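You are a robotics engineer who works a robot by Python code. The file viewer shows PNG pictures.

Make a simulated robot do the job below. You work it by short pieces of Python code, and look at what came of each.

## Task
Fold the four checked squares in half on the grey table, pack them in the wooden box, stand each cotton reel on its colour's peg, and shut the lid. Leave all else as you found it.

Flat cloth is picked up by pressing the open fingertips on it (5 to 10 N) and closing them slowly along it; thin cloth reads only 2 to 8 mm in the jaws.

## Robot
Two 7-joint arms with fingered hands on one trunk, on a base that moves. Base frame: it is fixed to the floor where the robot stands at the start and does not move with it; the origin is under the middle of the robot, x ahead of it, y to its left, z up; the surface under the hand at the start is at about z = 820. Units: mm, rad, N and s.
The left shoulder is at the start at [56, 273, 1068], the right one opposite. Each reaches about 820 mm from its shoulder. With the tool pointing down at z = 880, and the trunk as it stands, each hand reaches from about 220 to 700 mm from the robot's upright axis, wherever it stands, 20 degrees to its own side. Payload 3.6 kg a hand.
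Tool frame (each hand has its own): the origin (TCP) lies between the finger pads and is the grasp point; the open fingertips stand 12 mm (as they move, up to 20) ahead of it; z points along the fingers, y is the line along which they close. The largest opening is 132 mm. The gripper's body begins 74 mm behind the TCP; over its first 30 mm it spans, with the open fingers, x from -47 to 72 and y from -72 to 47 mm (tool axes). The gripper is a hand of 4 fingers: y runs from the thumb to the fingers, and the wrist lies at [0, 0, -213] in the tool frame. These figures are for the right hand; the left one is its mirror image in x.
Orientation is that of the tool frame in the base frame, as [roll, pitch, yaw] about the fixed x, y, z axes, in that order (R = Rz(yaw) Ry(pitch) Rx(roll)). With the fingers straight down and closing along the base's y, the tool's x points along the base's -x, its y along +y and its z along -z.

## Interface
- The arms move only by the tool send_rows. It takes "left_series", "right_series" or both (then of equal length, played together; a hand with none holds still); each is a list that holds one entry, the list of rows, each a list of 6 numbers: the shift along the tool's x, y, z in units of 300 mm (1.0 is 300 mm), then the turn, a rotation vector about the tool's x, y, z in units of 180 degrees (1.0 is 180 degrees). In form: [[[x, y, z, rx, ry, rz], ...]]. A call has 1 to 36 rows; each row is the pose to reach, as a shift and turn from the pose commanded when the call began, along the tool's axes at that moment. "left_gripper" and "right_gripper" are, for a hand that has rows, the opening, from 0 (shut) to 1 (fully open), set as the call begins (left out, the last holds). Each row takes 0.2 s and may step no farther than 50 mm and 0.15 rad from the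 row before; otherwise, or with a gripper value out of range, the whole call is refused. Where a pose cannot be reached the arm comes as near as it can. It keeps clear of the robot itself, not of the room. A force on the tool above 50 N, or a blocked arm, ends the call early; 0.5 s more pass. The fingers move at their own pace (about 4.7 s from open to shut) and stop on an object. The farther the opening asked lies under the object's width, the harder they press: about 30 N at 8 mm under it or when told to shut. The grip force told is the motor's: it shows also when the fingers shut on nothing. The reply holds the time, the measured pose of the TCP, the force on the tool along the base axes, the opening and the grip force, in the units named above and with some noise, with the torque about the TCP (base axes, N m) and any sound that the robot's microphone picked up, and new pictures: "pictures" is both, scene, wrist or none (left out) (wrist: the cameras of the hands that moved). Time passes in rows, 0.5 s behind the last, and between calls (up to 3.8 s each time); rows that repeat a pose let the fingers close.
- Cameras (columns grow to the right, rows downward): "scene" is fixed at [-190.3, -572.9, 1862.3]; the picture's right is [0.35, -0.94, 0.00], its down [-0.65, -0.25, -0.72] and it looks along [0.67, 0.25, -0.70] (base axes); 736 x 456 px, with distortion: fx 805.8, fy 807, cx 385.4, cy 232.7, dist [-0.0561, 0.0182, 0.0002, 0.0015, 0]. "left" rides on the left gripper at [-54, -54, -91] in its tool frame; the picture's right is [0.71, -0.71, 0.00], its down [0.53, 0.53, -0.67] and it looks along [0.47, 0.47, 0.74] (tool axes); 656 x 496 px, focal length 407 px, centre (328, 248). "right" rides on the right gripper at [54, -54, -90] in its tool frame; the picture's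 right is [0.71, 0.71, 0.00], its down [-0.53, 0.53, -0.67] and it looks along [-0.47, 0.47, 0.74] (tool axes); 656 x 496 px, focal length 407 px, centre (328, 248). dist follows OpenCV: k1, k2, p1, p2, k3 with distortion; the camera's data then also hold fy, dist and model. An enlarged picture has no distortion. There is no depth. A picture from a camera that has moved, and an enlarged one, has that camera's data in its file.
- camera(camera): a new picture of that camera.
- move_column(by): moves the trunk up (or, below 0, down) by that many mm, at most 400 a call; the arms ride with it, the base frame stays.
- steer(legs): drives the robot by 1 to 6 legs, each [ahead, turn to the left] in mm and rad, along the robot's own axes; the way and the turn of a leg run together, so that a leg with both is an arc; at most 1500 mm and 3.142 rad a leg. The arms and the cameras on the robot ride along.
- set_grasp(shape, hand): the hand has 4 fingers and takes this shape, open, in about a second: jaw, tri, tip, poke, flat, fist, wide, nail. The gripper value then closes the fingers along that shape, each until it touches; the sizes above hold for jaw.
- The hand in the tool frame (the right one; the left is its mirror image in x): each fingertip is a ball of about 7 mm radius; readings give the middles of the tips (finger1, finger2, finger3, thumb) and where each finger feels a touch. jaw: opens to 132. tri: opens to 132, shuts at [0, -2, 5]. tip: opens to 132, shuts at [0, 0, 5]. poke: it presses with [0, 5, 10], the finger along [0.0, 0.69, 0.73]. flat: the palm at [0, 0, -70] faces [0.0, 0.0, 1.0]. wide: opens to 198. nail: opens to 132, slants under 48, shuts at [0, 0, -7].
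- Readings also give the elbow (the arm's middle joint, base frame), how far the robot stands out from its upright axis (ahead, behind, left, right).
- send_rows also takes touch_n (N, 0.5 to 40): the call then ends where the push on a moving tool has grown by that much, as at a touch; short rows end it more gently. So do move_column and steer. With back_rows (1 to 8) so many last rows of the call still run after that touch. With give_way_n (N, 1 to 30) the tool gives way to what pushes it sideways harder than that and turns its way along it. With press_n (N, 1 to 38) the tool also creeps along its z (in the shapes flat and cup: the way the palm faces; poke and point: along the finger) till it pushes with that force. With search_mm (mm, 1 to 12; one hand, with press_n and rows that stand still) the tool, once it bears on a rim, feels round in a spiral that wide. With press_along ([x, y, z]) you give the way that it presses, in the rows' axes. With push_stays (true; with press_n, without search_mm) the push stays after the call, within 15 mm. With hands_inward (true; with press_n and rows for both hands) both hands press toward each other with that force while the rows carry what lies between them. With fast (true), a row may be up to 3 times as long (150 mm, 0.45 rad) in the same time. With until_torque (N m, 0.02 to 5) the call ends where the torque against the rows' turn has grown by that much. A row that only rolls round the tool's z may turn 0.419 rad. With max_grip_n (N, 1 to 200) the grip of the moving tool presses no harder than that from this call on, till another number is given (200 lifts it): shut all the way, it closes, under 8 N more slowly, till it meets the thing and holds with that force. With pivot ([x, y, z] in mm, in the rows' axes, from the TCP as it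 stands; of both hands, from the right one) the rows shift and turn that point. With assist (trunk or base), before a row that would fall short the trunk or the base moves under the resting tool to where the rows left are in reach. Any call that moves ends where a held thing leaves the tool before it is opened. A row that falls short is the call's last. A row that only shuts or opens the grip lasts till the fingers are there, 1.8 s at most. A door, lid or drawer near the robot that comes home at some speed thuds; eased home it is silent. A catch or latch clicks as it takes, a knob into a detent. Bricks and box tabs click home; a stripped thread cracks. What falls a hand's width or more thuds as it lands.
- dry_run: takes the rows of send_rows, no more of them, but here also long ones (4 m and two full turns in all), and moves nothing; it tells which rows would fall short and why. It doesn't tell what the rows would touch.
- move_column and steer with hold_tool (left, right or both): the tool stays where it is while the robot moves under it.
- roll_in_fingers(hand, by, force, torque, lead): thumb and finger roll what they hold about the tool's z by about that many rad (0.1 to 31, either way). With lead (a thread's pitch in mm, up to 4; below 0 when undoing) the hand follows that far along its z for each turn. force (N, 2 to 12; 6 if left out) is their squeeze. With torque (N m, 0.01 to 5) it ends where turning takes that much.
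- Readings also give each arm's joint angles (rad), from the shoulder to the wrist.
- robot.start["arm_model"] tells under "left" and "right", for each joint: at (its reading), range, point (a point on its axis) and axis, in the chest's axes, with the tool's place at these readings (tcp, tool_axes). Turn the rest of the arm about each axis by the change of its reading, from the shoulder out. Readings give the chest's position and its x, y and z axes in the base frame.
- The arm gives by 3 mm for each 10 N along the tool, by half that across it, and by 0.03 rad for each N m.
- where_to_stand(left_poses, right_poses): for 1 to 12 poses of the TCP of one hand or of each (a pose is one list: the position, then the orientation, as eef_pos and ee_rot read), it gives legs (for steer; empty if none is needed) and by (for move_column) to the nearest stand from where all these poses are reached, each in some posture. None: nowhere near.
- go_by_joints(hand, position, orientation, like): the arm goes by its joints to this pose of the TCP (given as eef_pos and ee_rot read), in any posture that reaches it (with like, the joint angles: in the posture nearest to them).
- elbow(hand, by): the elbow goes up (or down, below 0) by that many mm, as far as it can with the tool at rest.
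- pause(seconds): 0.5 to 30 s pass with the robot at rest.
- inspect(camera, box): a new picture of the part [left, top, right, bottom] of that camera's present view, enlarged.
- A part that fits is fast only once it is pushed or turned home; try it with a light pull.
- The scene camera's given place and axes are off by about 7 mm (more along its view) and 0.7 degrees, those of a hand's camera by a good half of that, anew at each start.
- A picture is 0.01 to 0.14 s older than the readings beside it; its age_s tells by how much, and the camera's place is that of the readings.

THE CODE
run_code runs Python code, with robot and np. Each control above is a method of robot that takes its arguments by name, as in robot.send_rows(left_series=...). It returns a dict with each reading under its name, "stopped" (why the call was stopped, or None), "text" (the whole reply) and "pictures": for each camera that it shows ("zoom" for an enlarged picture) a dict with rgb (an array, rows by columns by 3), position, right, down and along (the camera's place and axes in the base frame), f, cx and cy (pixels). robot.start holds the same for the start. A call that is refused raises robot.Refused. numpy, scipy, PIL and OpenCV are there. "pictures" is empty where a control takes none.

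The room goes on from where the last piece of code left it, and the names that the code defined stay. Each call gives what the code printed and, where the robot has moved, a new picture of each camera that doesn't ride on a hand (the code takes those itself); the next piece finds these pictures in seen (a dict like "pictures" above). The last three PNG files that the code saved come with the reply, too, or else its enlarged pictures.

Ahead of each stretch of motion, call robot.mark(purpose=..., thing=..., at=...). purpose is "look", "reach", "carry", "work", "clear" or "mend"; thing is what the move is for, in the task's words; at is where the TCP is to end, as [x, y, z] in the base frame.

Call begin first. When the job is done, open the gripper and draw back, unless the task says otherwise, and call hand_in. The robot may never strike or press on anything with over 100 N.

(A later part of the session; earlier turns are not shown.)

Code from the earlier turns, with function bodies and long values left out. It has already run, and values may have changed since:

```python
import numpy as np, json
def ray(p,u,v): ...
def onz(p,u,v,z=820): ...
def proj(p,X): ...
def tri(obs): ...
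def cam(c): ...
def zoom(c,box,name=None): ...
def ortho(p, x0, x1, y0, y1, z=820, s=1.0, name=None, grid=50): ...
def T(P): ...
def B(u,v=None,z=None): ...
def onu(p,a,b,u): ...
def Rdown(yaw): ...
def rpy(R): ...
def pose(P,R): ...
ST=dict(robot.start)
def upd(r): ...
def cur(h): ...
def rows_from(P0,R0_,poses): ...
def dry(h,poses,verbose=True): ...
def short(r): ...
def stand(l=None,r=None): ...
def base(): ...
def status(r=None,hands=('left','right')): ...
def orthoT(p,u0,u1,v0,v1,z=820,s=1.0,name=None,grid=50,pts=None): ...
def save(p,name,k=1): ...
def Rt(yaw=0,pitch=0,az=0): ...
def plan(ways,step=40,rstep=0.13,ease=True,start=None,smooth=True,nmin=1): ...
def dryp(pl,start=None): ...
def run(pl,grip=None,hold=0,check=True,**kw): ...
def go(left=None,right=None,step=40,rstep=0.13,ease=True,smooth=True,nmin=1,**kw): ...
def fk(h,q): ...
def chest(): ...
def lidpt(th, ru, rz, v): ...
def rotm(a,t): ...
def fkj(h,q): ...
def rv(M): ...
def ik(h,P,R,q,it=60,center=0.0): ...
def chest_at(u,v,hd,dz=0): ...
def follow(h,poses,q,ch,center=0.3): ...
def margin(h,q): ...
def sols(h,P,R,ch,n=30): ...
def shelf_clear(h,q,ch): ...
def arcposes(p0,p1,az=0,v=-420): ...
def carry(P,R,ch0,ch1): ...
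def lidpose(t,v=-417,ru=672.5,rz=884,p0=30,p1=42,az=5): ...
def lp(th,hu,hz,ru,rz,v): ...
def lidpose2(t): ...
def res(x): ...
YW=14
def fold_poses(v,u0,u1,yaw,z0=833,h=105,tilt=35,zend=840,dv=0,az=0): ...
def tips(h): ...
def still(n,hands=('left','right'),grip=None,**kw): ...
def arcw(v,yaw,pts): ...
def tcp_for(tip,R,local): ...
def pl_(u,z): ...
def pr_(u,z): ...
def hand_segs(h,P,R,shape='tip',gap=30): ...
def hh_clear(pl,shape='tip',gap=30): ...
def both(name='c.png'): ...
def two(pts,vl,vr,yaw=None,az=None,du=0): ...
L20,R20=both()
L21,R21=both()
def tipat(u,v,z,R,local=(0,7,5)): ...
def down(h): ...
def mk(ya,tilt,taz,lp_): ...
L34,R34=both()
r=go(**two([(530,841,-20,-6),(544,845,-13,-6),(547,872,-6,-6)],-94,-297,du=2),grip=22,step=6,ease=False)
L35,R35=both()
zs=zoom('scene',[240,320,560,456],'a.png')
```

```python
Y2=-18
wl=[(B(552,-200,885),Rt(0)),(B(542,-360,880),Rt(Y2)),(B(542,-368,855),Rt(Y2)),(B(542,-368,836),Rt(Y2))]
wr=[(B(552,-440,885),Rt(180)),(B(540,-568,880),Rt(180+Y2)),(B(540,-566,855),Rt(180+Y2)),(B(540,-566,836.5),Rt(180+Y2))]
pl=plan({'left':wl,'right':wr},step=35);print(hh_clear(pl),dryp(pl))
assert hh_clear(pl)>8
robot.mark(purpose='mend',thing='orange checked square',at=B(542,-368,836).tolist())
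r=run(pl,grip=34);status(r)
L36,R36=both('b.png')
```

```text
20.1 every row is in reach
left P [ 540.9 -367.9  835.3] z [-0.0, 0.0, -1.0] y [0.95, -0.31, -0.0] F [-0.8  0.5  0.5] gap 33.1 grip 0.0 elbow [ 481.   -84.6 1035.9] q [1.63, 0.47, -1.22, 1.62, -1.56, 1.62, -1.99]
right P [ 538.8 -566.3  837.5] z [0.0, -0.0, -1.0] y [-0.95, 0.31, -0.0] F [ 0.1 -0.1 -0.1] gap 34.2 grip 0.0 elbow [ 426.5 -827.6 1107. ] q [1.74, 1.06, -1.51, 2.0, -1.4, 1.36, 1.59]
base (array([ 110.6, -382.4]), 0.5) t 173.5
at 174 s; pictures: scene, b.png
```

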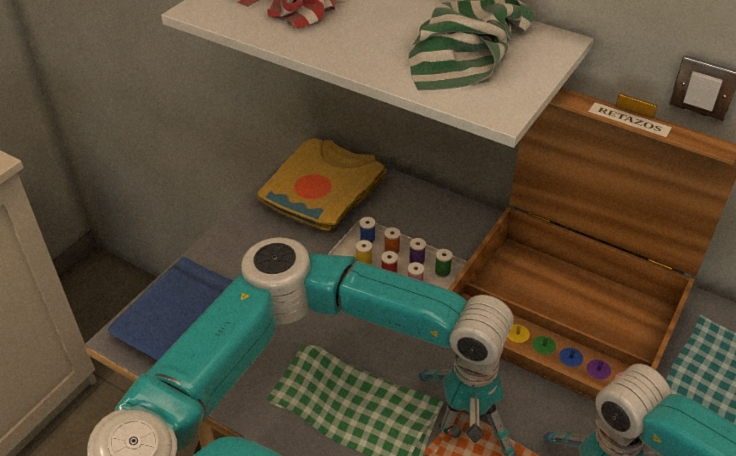

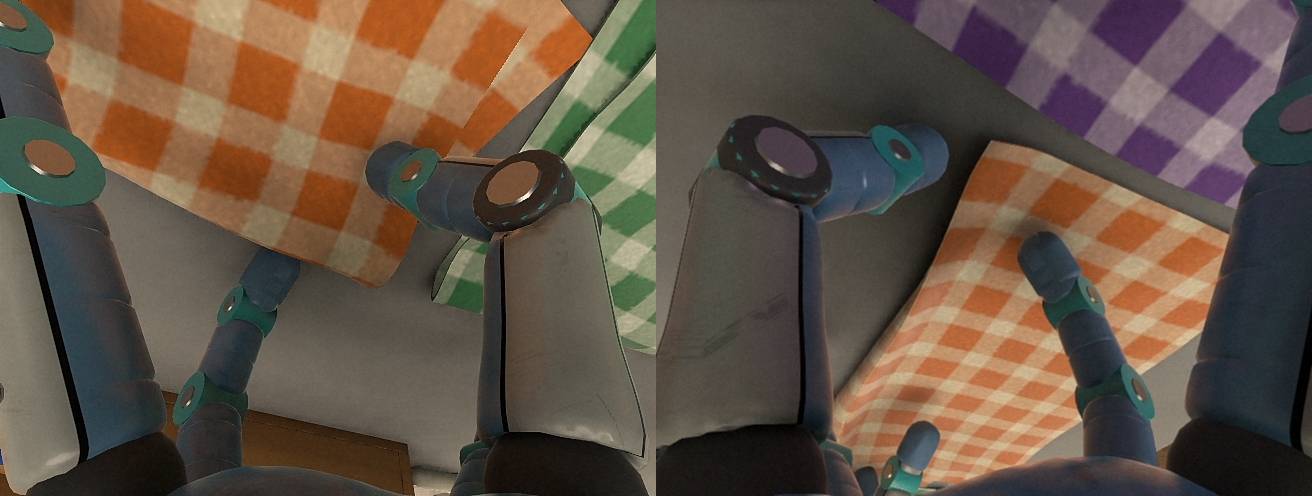

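```python
X,e=tri([(R21,350,113),(R36,334,141)]);print(T(X),e)
print(tips('left'),tips('right'))
a=orthoT(L36,480,600,-420,-300,832,4,None,20,tips('left'));b=orthoT(R36,480,600,-620,-500,830,4,None,20,tips('right'))
save(np.hstack([a,b]),'a.png')
```

```text
[ 548.  -587.1  823.4] [0.2, 0.2]
[array([ 513.2, -454.3,  841.2]), array([ 562.9, -374.6,  829.9]), array([ 570.4, -277.2,  844.8]), array([ 518.5, -360.9,  830.8])] [array([ 510.5, -652.6,  842.7]), array([ 515.5, -559.3,  832.4]), array([ 568.4, -475.2,  846.1]), array([ 562.5, -573.6,  832.8])]
at 174 s; pictures: a.png
```

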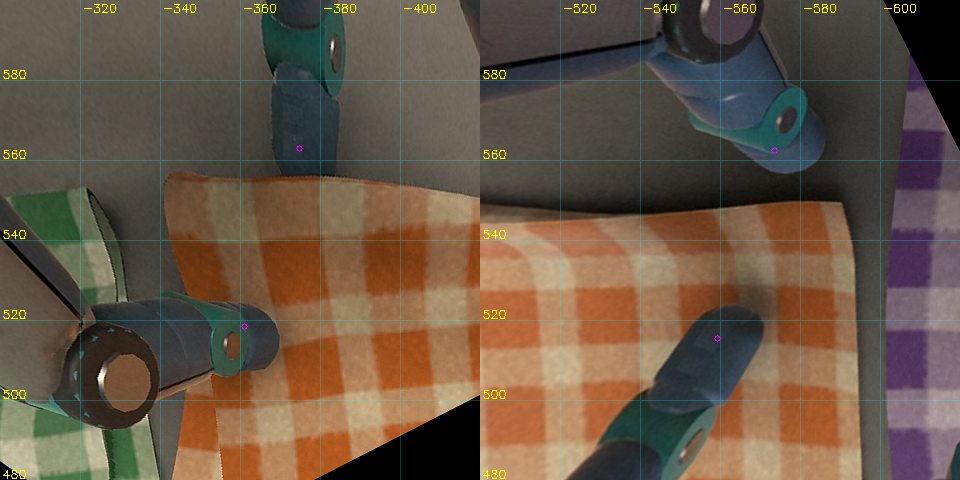

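```python
r=go(right=[(B(537,-566,833),Rt(180+Y2))],hold=3,press_n=4);status(r,['right'])
r=still(2,grip=0,max_grip_n=12);status(r);print(ST['left_fingertips'],ST['right_fingertips'])
a=zoom('left',[220,110,460,320]);b=zoom('right',[220,90,460,300]);save(np.hstack([a['rgb'],b['rgb']]),'a.png')
```

```text
right P [ 537.1 -566.4  833.3] z [-0.0, 0.0, -1.0] y [-0.95, 0.31, 0.0] F [-0.8 -1.2  5.9] gap 33.8 grip 0.0 elbow [ 426.5 -828.6 1104.1] q [1.72, 1.06, -1.51, 2.0, -1.4, 1.36, 1.59]
base (array([ 110.6, -382.4]), 0.5) t 174.8
left P [ 540.7 -368.   836.8] z [-0.0, -0.0, -1.0] y [0.95, -0.31, -0.0] F [-1.5  0.7  3.2] gap 0.0 grip 12.4 elbow [ 481.4  -84.5 1036.9] q [1.63, 0.47, -1.22, 1.62, -1.56, 1.62, -1.99]
right P [ 537.9 -566.4  833.5] z [0.0, -0.0, -1.0] y [-0.95, 0.31, -0.0] F [ 1.  -0.9  4.5] gap 5.3 grip 12.3 elbow [ 426.5 -828.6 1104.1] q [1.72, 1.06, -1.51, 2.0, -1.4, 1.36, 1.59]
base (array([ 110.6, -382.4]), 0.5) t 177.3
[[-82.8, 0.2, 0.9], [-0.1, 9.0, 7.2], [82.7, -0.2, 0.3], [-0.2, -3.6, 7.4]] [[86.5, 0.3, -1.1], [0.3, 13.0, 1.9], [-83.8, -0.3, -0.7], [0.3, 1.0, 4.5]]
at 177 s; pictures: scene, a.png
```

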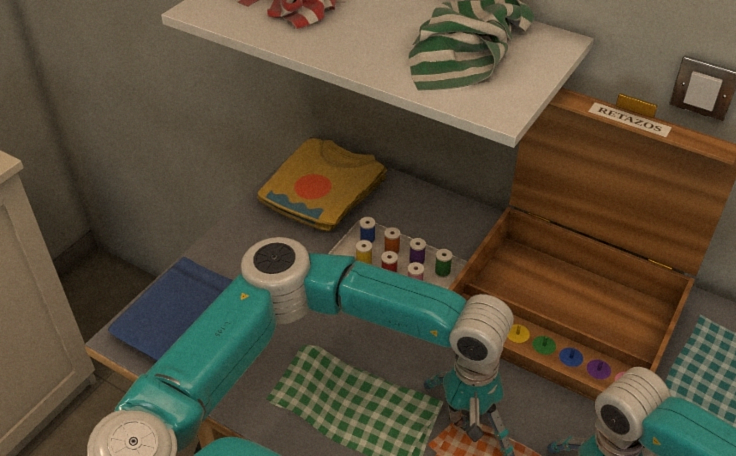

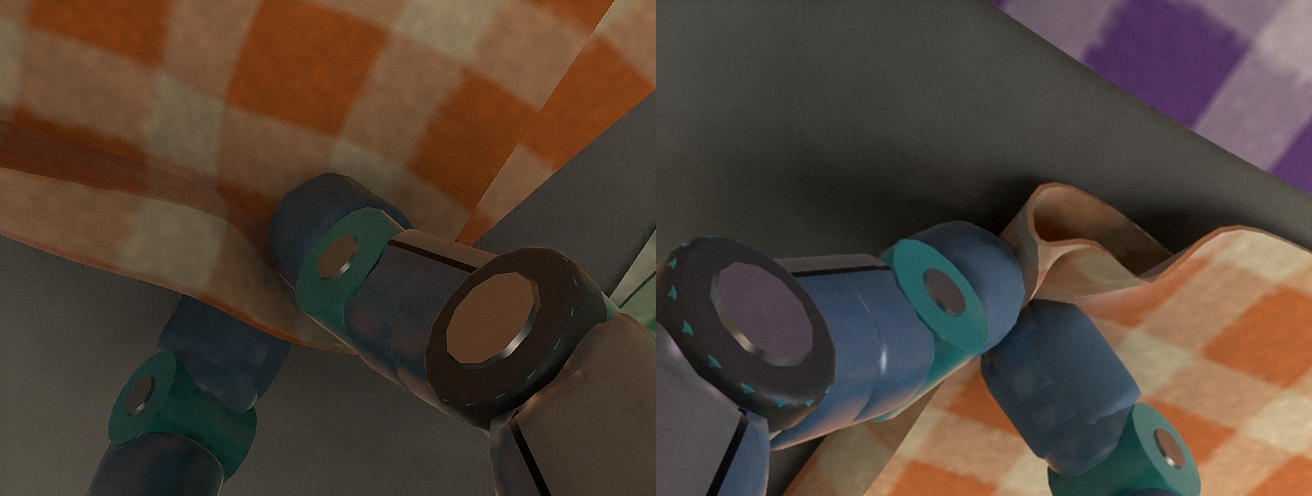

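```python
robot.mark(purpose='mend',thing='orange checked square',at=B(410,-372,985).tolist())
r=go(**two([(536,850,0,0),(524,874,0,-2)],-368,-566,yaw=Y2,du=-2),step=14);status(r)
L37,R37=both()
```

```text
left P [ 524.9 -370.1  872.7] z [-0.0, -0.0, -1.0] y [0.95, -0.31, -0.0] F [-0.4  0.1  0.4] gap 0.0 grip 11.5 elbow [ 480.4  -85.9 1057. ] q [1.69, 0.49, -1.18, 1.67, -1.49, 1.67, -1.94]
right P [ 521.4 -568.2  871.8] z [0.0, -0.0, -1.0] y [-0.95, 0.31, -0.0] F [ 0.3 -0.1 -0.1] gap 5.3 grip 11.9 elbow [ 415.7 -834.8 1123.9] q [1.79, 1.11, -1.46, 2.05, -1.33, 1.42, 1.61]
base (array([ 110.6, -382.4]), 0.5) t 178.8
at 179 s; pictures: scene, c.png
```

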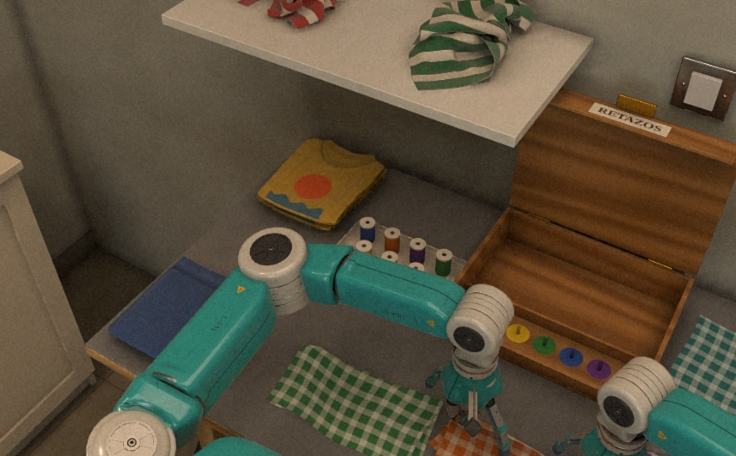

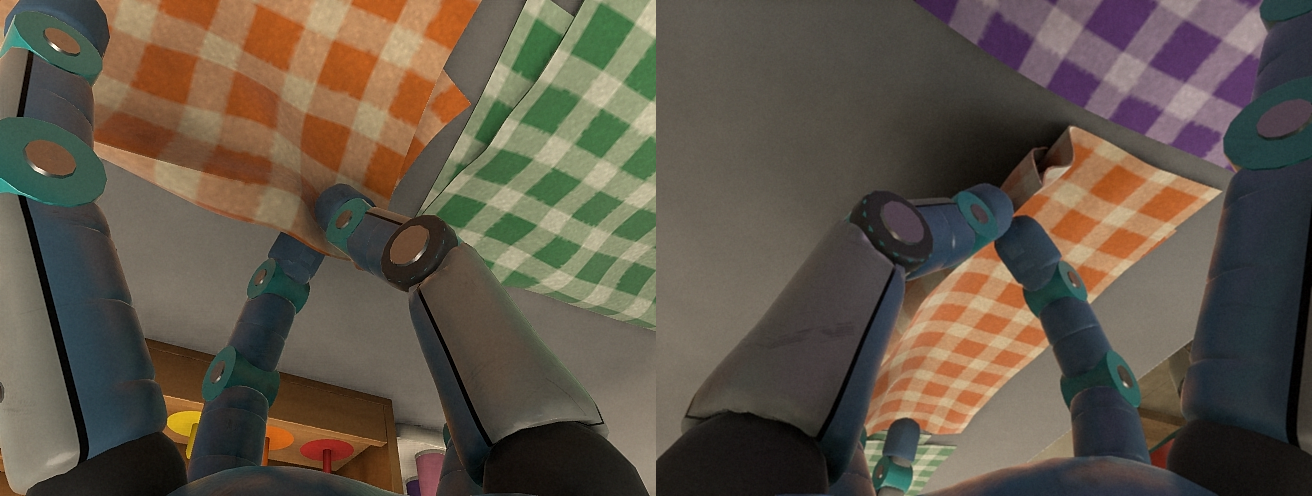

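```python
b=zoom('right',[220,90,460,300],'a.png');zo=zoom('scene',[420,380,620,456],'b.png');zoom('left',[0,0,400,300],'c.png');print(ST['right_fingertips'])
```

```text
[[84.9, 0.3, -0.1], [0.3, 13.0, 1.9], [-75.3, 0.7, 4.3], [0.3, 1.0, 4.5]]
at 179 s; pictures: a.png, b.png, c.png
```

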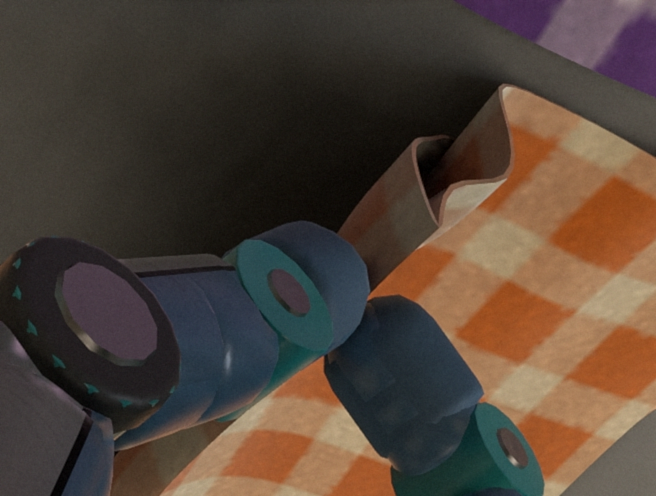

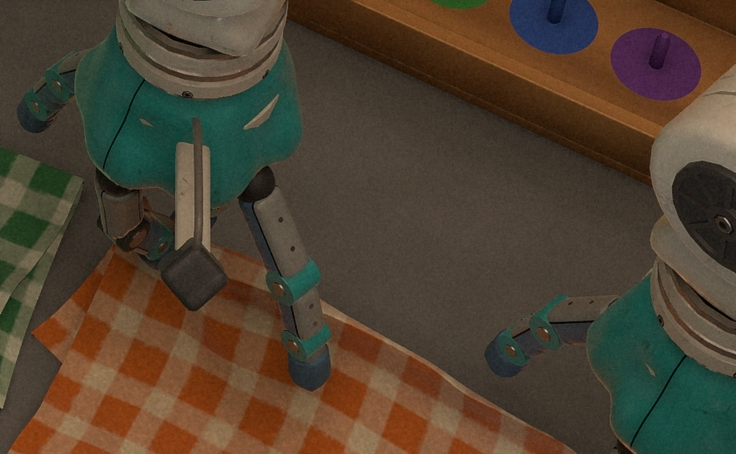

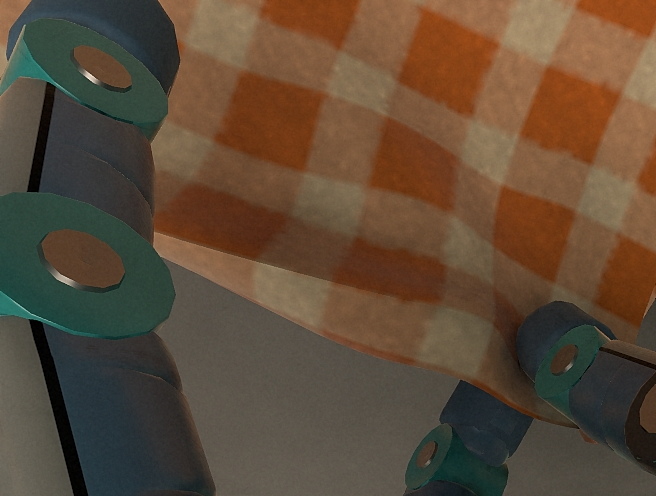

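```python
print('far foot',T(onz(b,418,140,822)),'near foot',T(onz(b,505,88,823)))
for z in (835,840,845,850): print(z,'peak',T(onz(b,440,225,z)),'shoulder',T(onz(b,510,175,z)),'ridge in',T(onz(b,372,290,z)),T(onz(b,165,490,z)))
print([T(onz(zo,575,452,z)) for z in (830,840,850)],[T(onz(zo,430,365,z)) for z in (830,840,850)])
```

```text
far foot [ 505.4 -577.4  822. ] near foot [ 498.4 -591.5  823. ]
835 peak [ 499.3 -571.8  835. ] shoulder [ 494.6 -584.2  835. ] ridge in [ 502.5 -555.9  835. ] [ 514.7 -493.6  835. ]
840 peak [ 501.5 -574.3  840. ] shoulder [ 497.1 -586.2  840. ] ridge in [ 504.6 -559.   840. ] [ 516.3 -499.1  840. ]
845 peak [ 503.8 -576.8  845. ] shoulder [ 499.5 -588.2  845. ] ridge in [ 506.7 -562.1  845. ] [ 517.9 -504.7  845. ]
850 peak [ 506.  -579.3  850. ] shoulder [ 501.9 -590.2  850. ] ridge in [ 508.8 -565.3  850. ] [ 519.6 -510.3  850. ]
[array([ 543.7, -534. ,  830. ]), array([ 537.6, -534.7,  840. ]), array([ 531.5, -535.3,  850. ])] [array([ 549.6, -471.4,  830. ]), array([ 543.5, -472.6,  840. ]), array([ 537.3, -473.9,  850. ])]
at 179 s; pictures: none, as the robot has not moved
```

```python
print('corner now',T(onz(R37,564,190,821)),T(onz(R37,520,225,821)),'before',T(onz(R21,446,233,821)))
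R38=cam('right');save(R38,'a.png',2)
im=R38['rgb'].copy()
print(T(R38['position']))
a=orthoT(R38,380,600,-640,-320,822,3,'b.png',20,tips('right'))
orthoT(zo,380,600,-640,-320,822,3,'c.png',20);
```

```text
corner now [ 426.1 -596.1  821. ] [ 428.8 -573.8  821. ] before [ 424.5 -594.4  821. ]
[ 556.9 -636.3  963.4]
at 179 s; pictures: a.png, b.png, c.png
```

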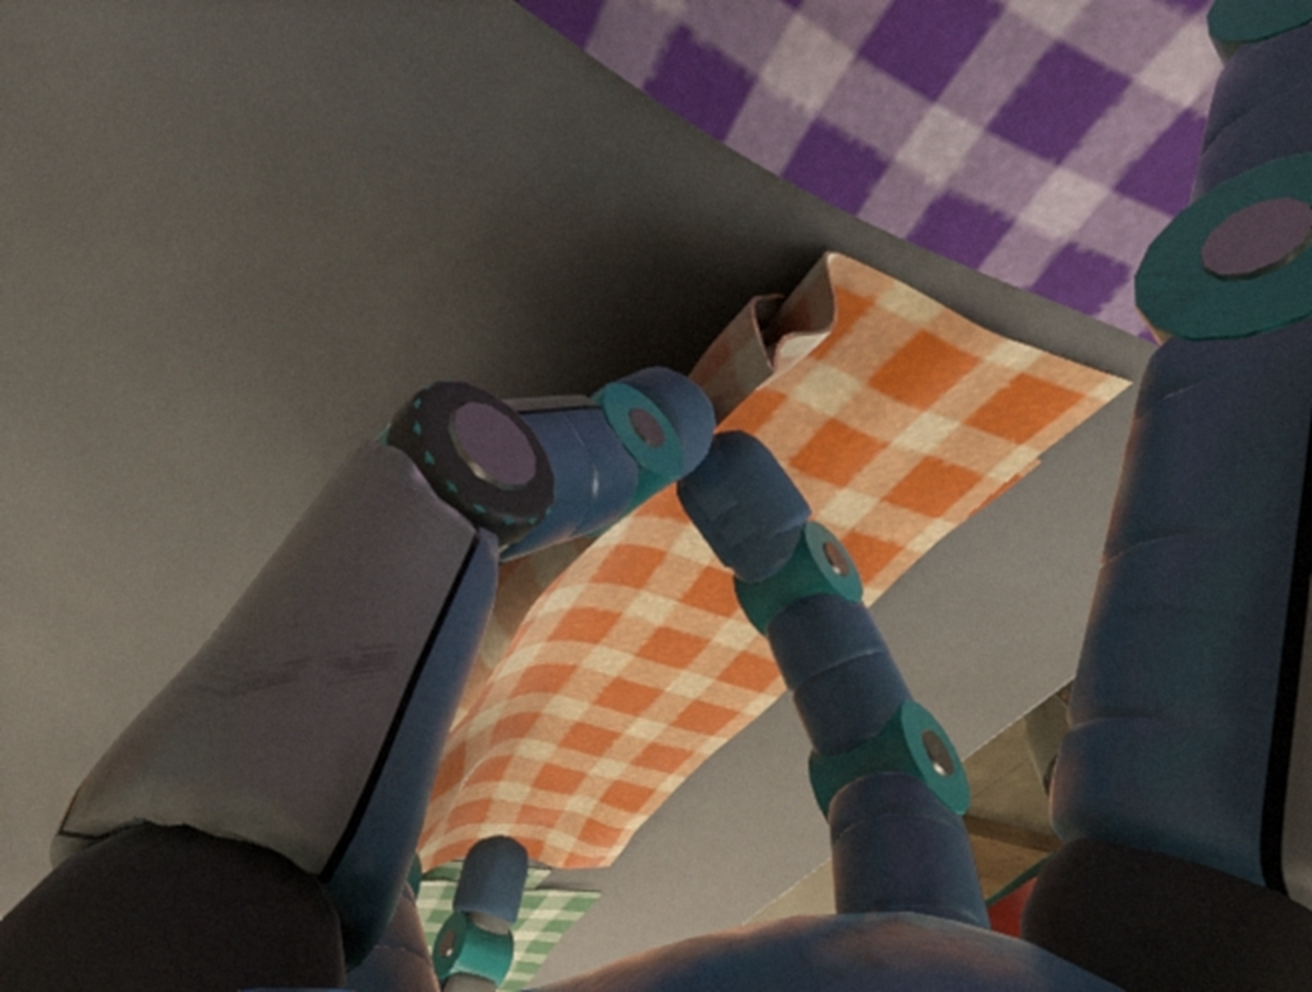

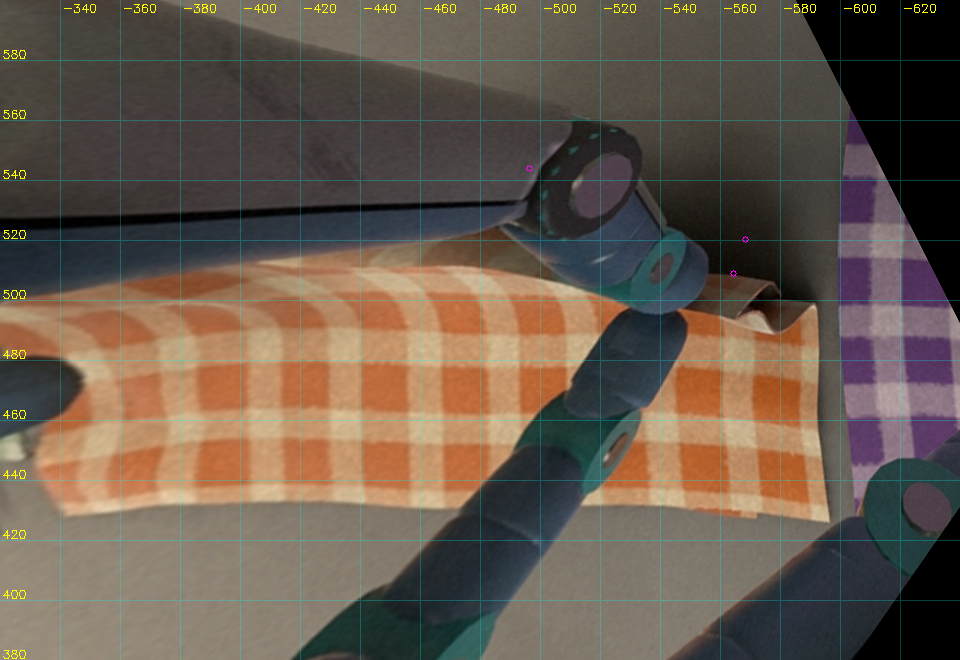

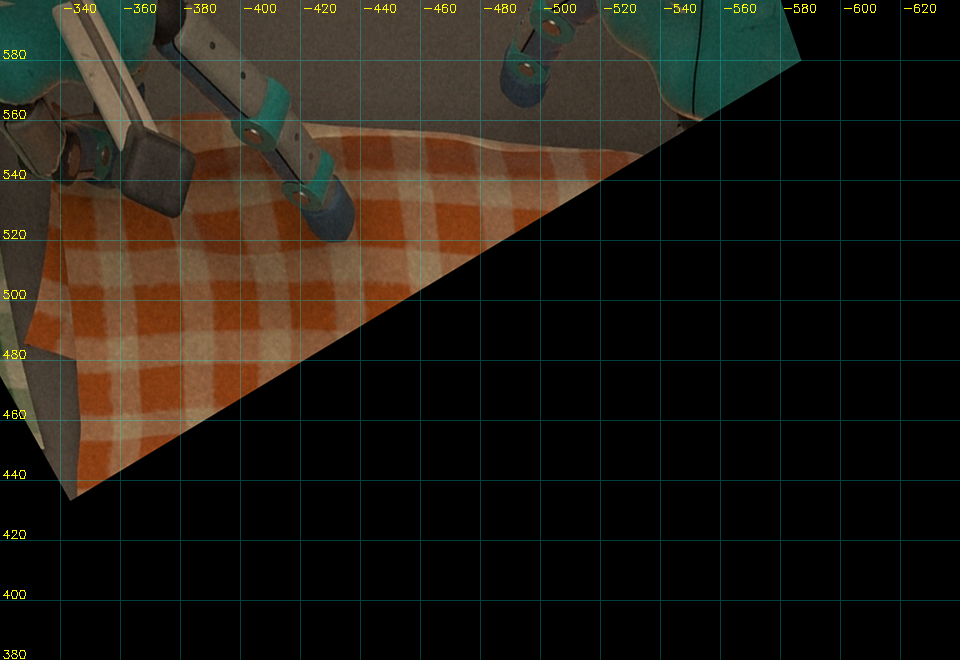

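```python
r=go(**two([(490,920,-2,-3),(440,965,-4,-4),(412,985,-6,-4)],-368,-566,yaw=Y2,du=-2),step=18);status(r)
L39,R39=both()
zoom('scene',[330,330,630,456],'a.png');
```

```text
left P [ 410.9 -372.1  984.2] z [-0.09, 0.04, -1.0] y [0.95, -0.31, -0.1] F [-0.2  0.5  0. ] gap 0.0 grip 12.2 elbow [ 464.4  -98.8 1138.9] q [1.94, 0.52, -1.05, 1.84, -1.1, 1.76, -1.65]
right P [ 410.2 -570.4  985.6] z [-0.11, 0.03, -0.99] y [-0.94, 0.31, 0.11] F [ 0.  -0.2 -0.2] gap 5.3 grip 11.6 elbow [ 366.  -859.1 1178. ] q [2.0, 1.28, -1.27, 2.24, -0.88, 1.57, 1.74]
base (array([ 110.6, -382.4]), 0.5) t 181.1
at 182 s; pictures: scene, c.png, a.png
```

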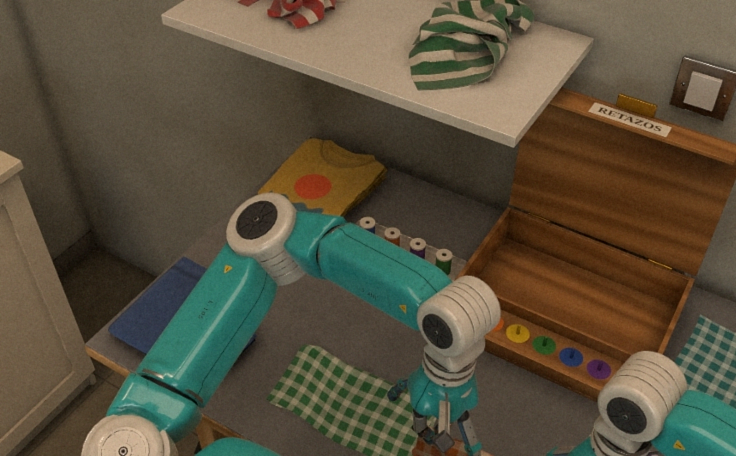

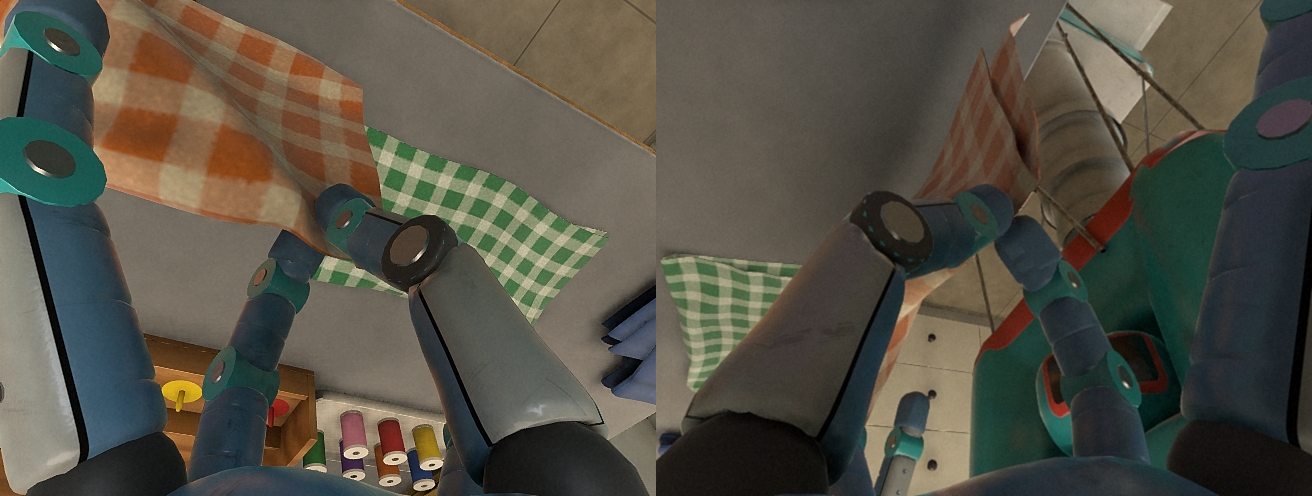

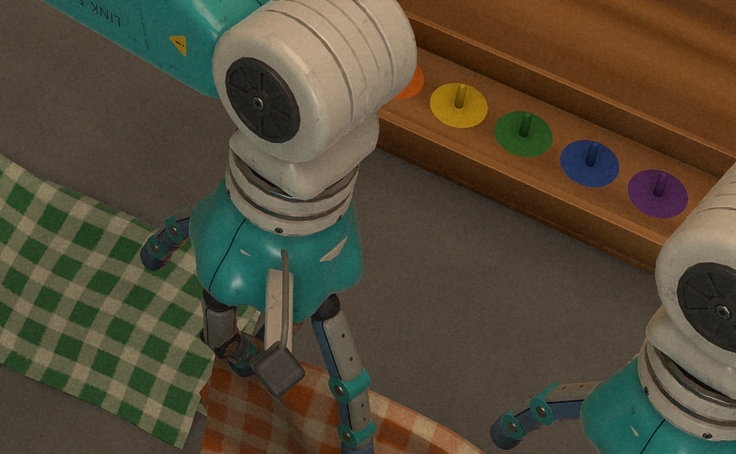

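```python
robot.mark(purpose='work',thing='orange checked square',at=B(524,-370,842).tolist())
r=go(**two([(402,958,-8,-3),(426,929,-12,-2),(466,890,-17,-2),(501,860,-21,-2),(526,842,-23,-2)],-368,-566,yaw=Y2,du=0),step=16);status(r)
L40,R40=both()
a=orthoT(L40,370,570,-620,-300,823,3,None,20,tips('left'));b=orthoT(R40,370,570,-620,-300,823,3,None,20,tips('right'))
save(np.vstack([a,b]),'a.png')
```

```text
left P [ 525.9 -369.3  842.1] z [-0.37, 0.12, -0.92] y [0.88, -0.28, -0.39] F [-0.6 -0.  -0.2] gap 0.0 grip 11.7 elbow [ 481.  -133.3 1047.1] q [1.72, 0.34, -1.33, 1.24, -1.18, 1.78, -2.19]
right P [ 527.  -567.1  841.7] z [-0.36, 0.12, -0.92] y [-0.88, 0.28, 0.38] F [ 0.3 -0.2  0.1] gap 5.3 grip 12.2 elbow [ 434.9 -824.  1081.1] q [1.65, 1.02, -1.46, 1.73, -1.03, 1.5, 1.31]
base (array([ 110.6, -382.4]), 0.5) t 184.9
at 185 s; pictures: scene, c.png, a.png
```

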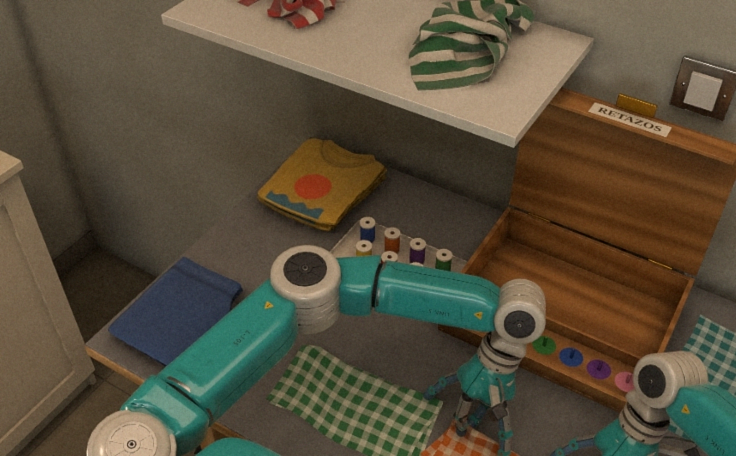

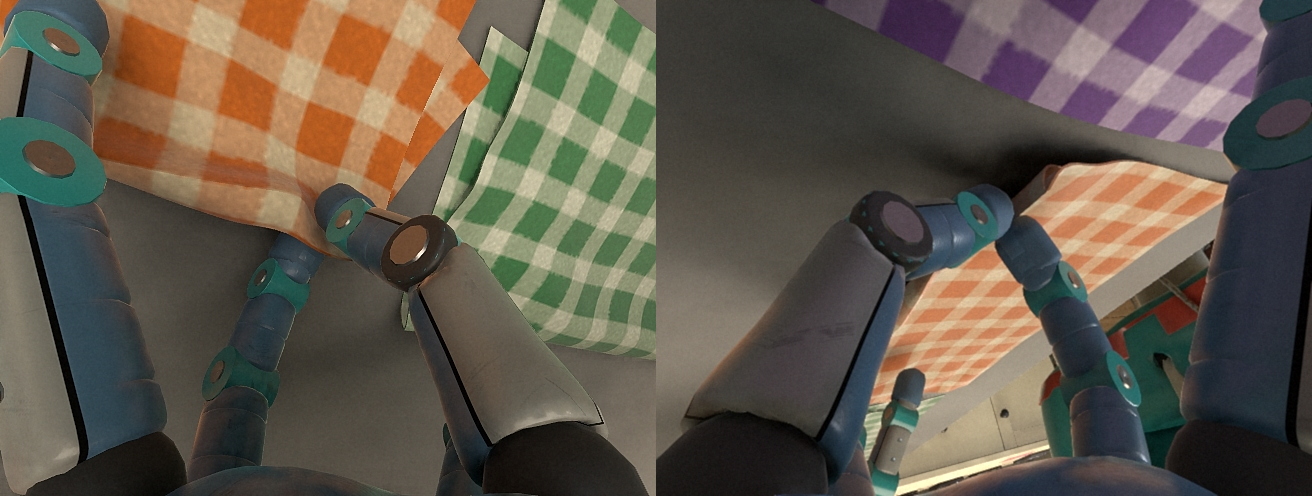

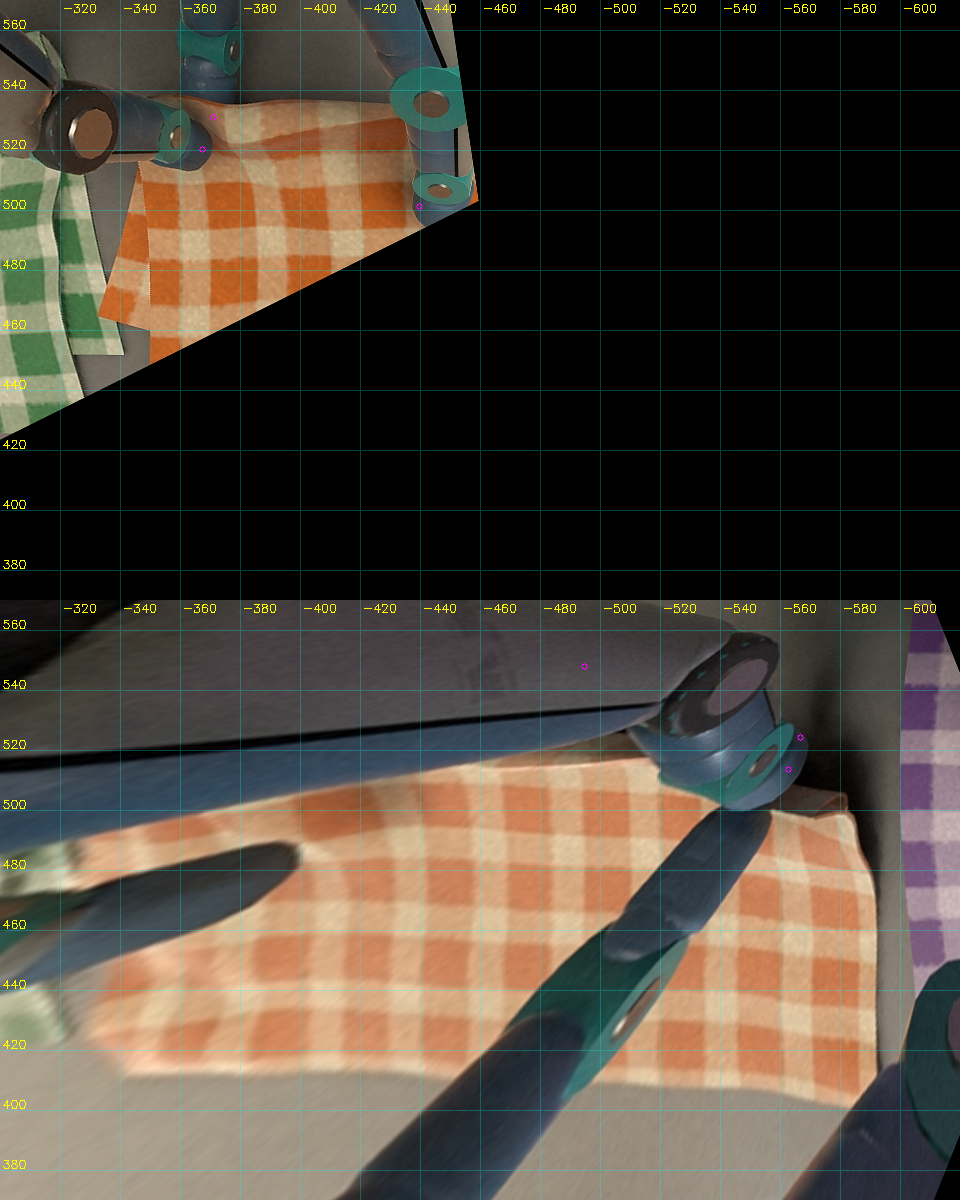

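```python
robot.mark(purpose='clear',thing='orange checked square',at=B(548,-370,870).tolist())
r=go(**two([(532,841,-21,-2),(546,845,-15,-2),(550,875,-4,-2)],-368,-566,yaw=Y2,du=0),grip=26,step=6,ease=False);status(r)
L41,R41=both()
zo=zoom('scene',[400,376,560,456],'b.png');zl=zoom('left',[280,0,560,280],'a.png')
```

```text
left P [ 549.7 -370.6  874.9] z [-0.06, 0.02, -1.0] y [0.95, -0.31, -0.07] F [-0.5  0.6  0.1] gap 25.8 grip 0.1 elbow [ 478.7  -99.1 1082.1] q [1.79, 0.48, -1.3, 1.49, -1.35, 1.61, -2.08]
right P [ 550.4 -568.3  875.7] z [-0.07, 0.02, -1.0] y [-0.95, 0.31, 0.07] F [ 0.5 -0.1 -0.1] gap 25.5 grip 0.0 elbow [ 424.8 -824.9 1117. ] q [1.78, 1.07, -1.46, 1.87, -1.24, 1.46, 1.47]
base (array([ 110.6, -382.4]), 0.5) t 187.3
at 187 s; pictures: scene, c.png, b.png, a.png
```

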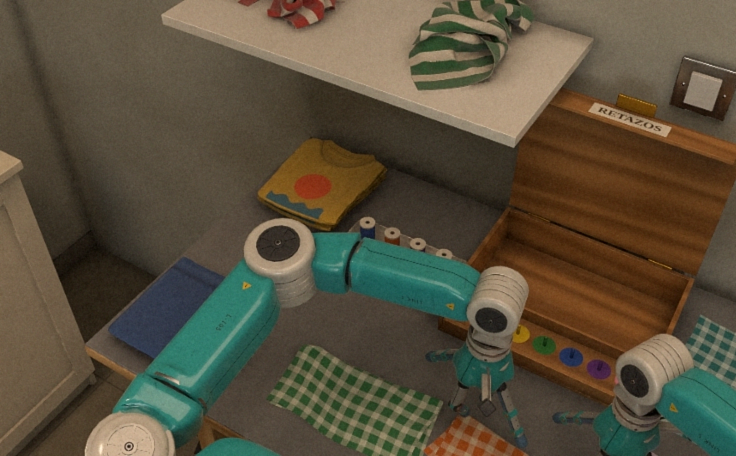

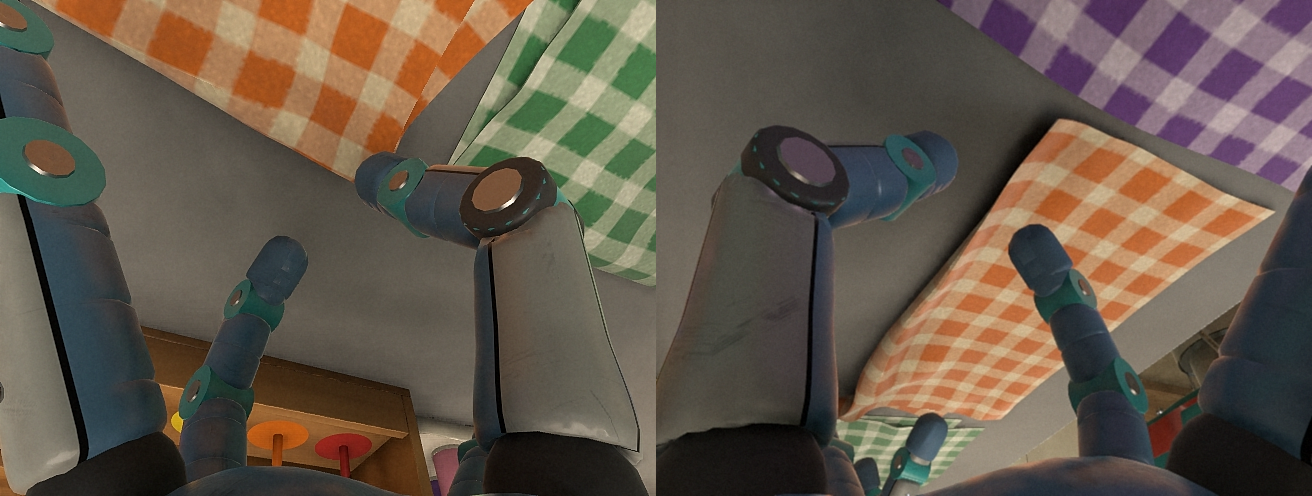

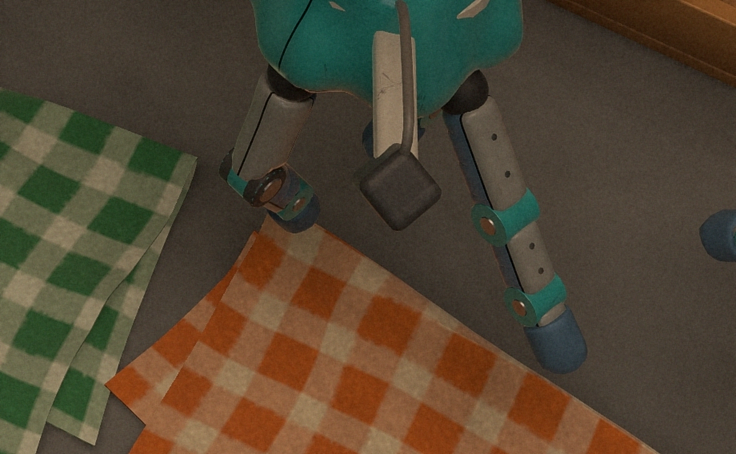

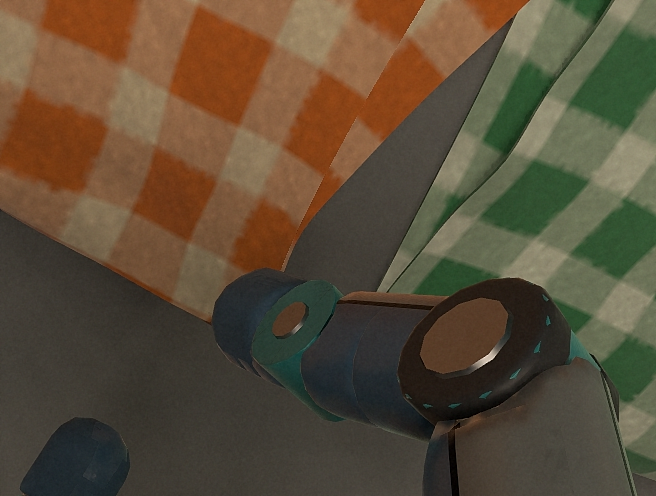

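```python
zr_=zoom('right',[160,270,380,440],'a.png')
# nose line: scene silhouette against left-camera silhouette
def sil(p,a,b,zs): return [T(onz(p,a,b,z)) for z in zs]
zs3=(825,832,839,846)
print('left cam',sil(L41,330,170,zs3),sil(L41,280,142,zs3),sil(L41,160,68,zs3))
print('scene',sil(zo,330,235,zs3),sil(zo,400,282,zs3),sil(zo,520,362,zs3))
print('right cam',sil(R41,205,395,zs3),sil(R41,230,350,zs3),sil(R41,403,120,zs3))
print('bottom corner',T(onz(zo,104,384,821)),'top edge',T(onz(R41,348,420,821)),T(onz(R41,617,211,821)))
```

```text
left cam [array([ 553.6, -365.5,  825. ]), array([ 550.4, -367.6,  832. ]), array([ 547.2, -369.6,  839. ]), array([ 543.9, -371.7,  846. ])] [array([ 551.1, -387.6,  825. ]), array([ 548. , -388.6,  832. ]), array([ 544.9, -389.6,  839. ]), array([ 541.8, -390.5,  846. ])] [array([ 543.9, -432.7,  825. ]), array([ 541.1, -431.5,  832. ]), array([ 538.4, -430.2,  839. ]), array([ 535.6, -429. ,  846. ])]
scene [array([ 554.7, -364.2,  825. ]), array([ 550.4, -365.7,  832. ]), array([ 546.1, -367.3,  839. ]), array([ 541.8, -368.9,  846. ])] [array([ 550.6, -391.4,  825. ]), array([ 546.3, -392.8,  832. ]), array([ 542.1, -394.2,  839. ]), array([ 537.8, -395.6,  846. ])] [array([ 544. , -436.8,  825. ]), array([ 539.7, -437.9,  832. ]), array([ 535.5, -438.9,  839. ]), array([ 531.3, -440. ,  846. ])]
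right cam [array([ 536.5, -349.8,  825. ]), array([ 539.3, -364.4,  832. ]), array([ 542.1, -379.1,  839. ]), array([ 544.9, -393.7,  846. ])] [array([ 538.3, -414.5,  825. ]), array([ 541. , -425.9,  832. ]), array([ 543.7, -437.3,  839. ]), array([ 546.4, -448.6,  846. ])] [array([ 527.6, -589.8,  825. ]), array([ 530.9, -592.2,  832. ]), array([ 534.2, -594.7,  839. ]), array([ 537.4, -597.2,  846. ])]
bottom corner [ 471.2 -326.6  821. ] top edge [ 411.1 -337.3  821. ] [ 406.  -593.5  821. ]
at 187 s; pictures: a.png
```

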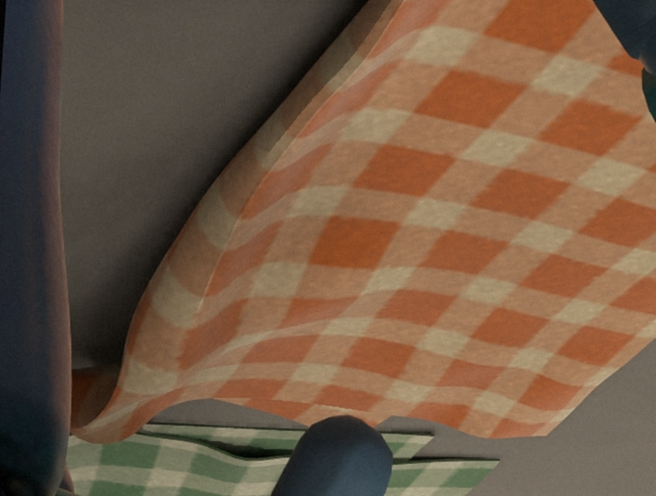

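```python
robot.mark(purpose='mend',thing='orange checked square',at=B(541,-378,840).tolist())
r=go(left=[(B(542,-377,860),Rt(-12)),(B(541,-378,840),Rt(-10))],right=[(B(548,-600,905),Rt(180+Y2+8)),(B(540,-690,955),Rt(180+YW))],step=25);status(r)
zoom('left',[220,110,460,320],'a.png')
r=still(2,hands=['left'],grip=0,max_grip_n=14);status(r,['left']);print(ST['left_fingertips'])
zoom('left',[220,110,460,320],'b.png');R42=cam('right');save(R42,'c.png')
```

```text
left P [ 540.9 -377.7  840.1] z [-0.0, 0.0, -1.0] y [0.98, -0.18, -0.0] F [-0.3  0.4 -0.2] gap 25.8 grip 0.1 elbow [ 479.9  -94.9 1069.1] q [1.75, 0.48, -1.35, 1.59, -1.45, 1.51, -1.86]
right P [ 539.4 -690.2  954.6] z [0.0, 0.0, -1.0] y [-0.97, -0.24, -0.0] F [ 0.3 -0.2  0.1] gap 25.5 grip 0.0 elbow [ 339.9 -900.5 1139. ] q [1.8, 1.43, -1.35, 1.93, -1.2, 1.64, 0.66]
base (array([ 110.6, -382.4]), 0.5) t 189.3
left P [ 541.  -377.7  840.4] z [-0.0, 0.0, -1.0] y [0.98, -0.18, -0.0] F [-0.3  0.4  0.3] gap 0.0 grip 13.8 elbow [ 479.9  -94.9 1069.1] q [1.75, 0.48, -1.35, 1.59, -1.45, 1.51, -1.86]
base (array([ 110.6, -382.4]), 0.5) t 191.6
[[-81.9, -0.1, 2.8], [0.7, 5.8, 9.5], [83.8, -0.1, -0.1], [-0.1, -4.2, 6.5]]
at 192 s; pictures: scene, a.png, b.png, c.png
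```

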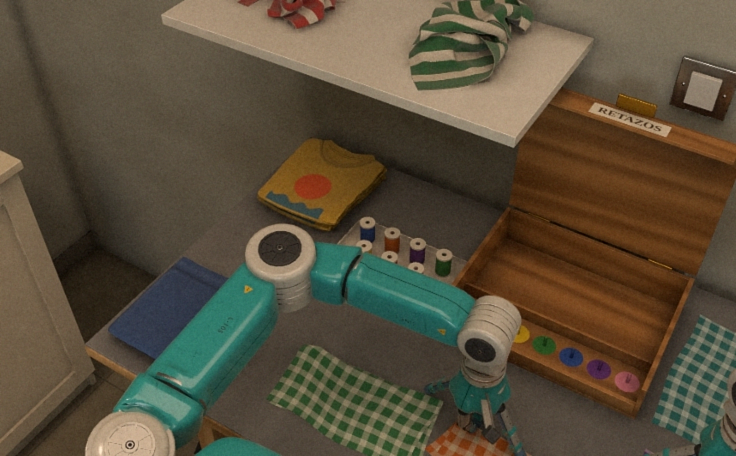

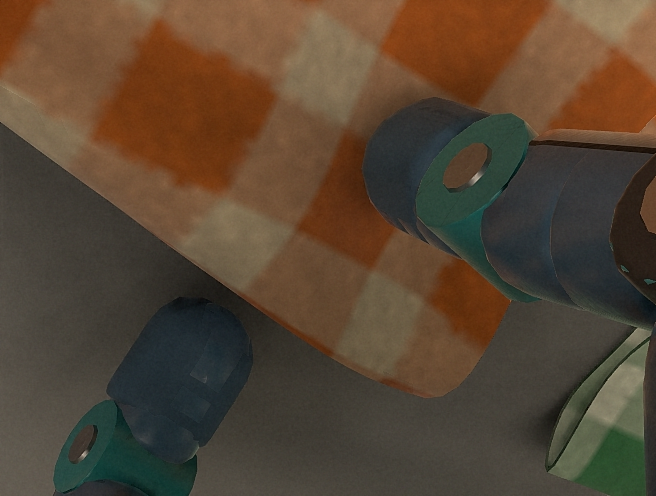

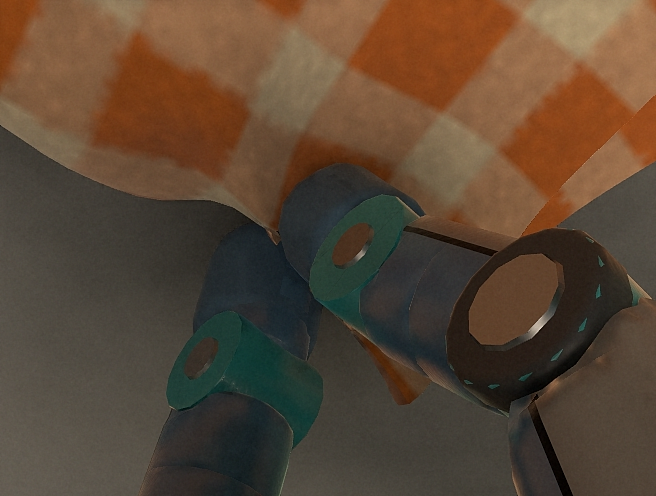

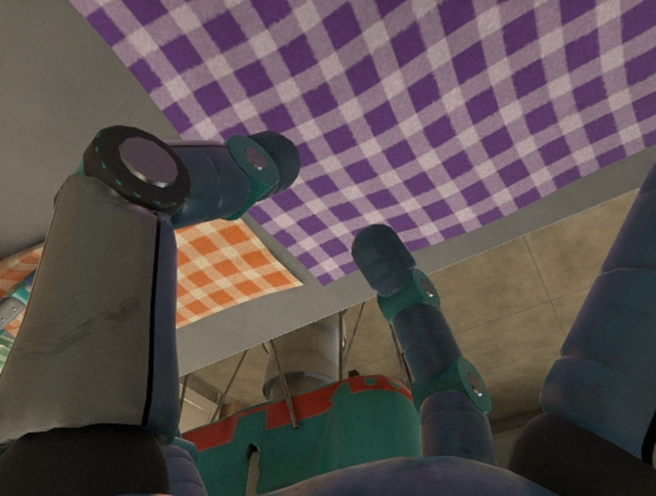

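```python
robot.mark(purpose='mend',thing='orange checked square',at=B(585,-381,842).tolist())
r=go(left=[(B(548,-378,868),Rt(-12,-5,-12)),(B(568,-380,866),Rt(-15,-12,-15)),(B(584,-382,843),Rt(-18,-18,-18))],step=10);status(r,['left'])
L43=cam('left');save(L43,'a.png');zo=zoom('scene',[400,366,580,456],'b.png')
orthoT(zo,420,620,-520,-300,823,3,'c.png',20);
```

```text
left P [ 583.8 -382.4  841.7] z [-0.29, 0.1, -0.95] y [0.9, -0.3, -0.31] F [-0.5  0.1 -0.3] gap 0.0 grip 13.9 elbow [ 475.3 -169.  1050.2] q [1.76, 0.23, -1.34, 0.94, -1.27, 1.78, -2.4]
base (array([ 110.6, -382.4]), 0.5) t 193.9
at 194 s; pictures: scene, a.png, b.png, c.png
```

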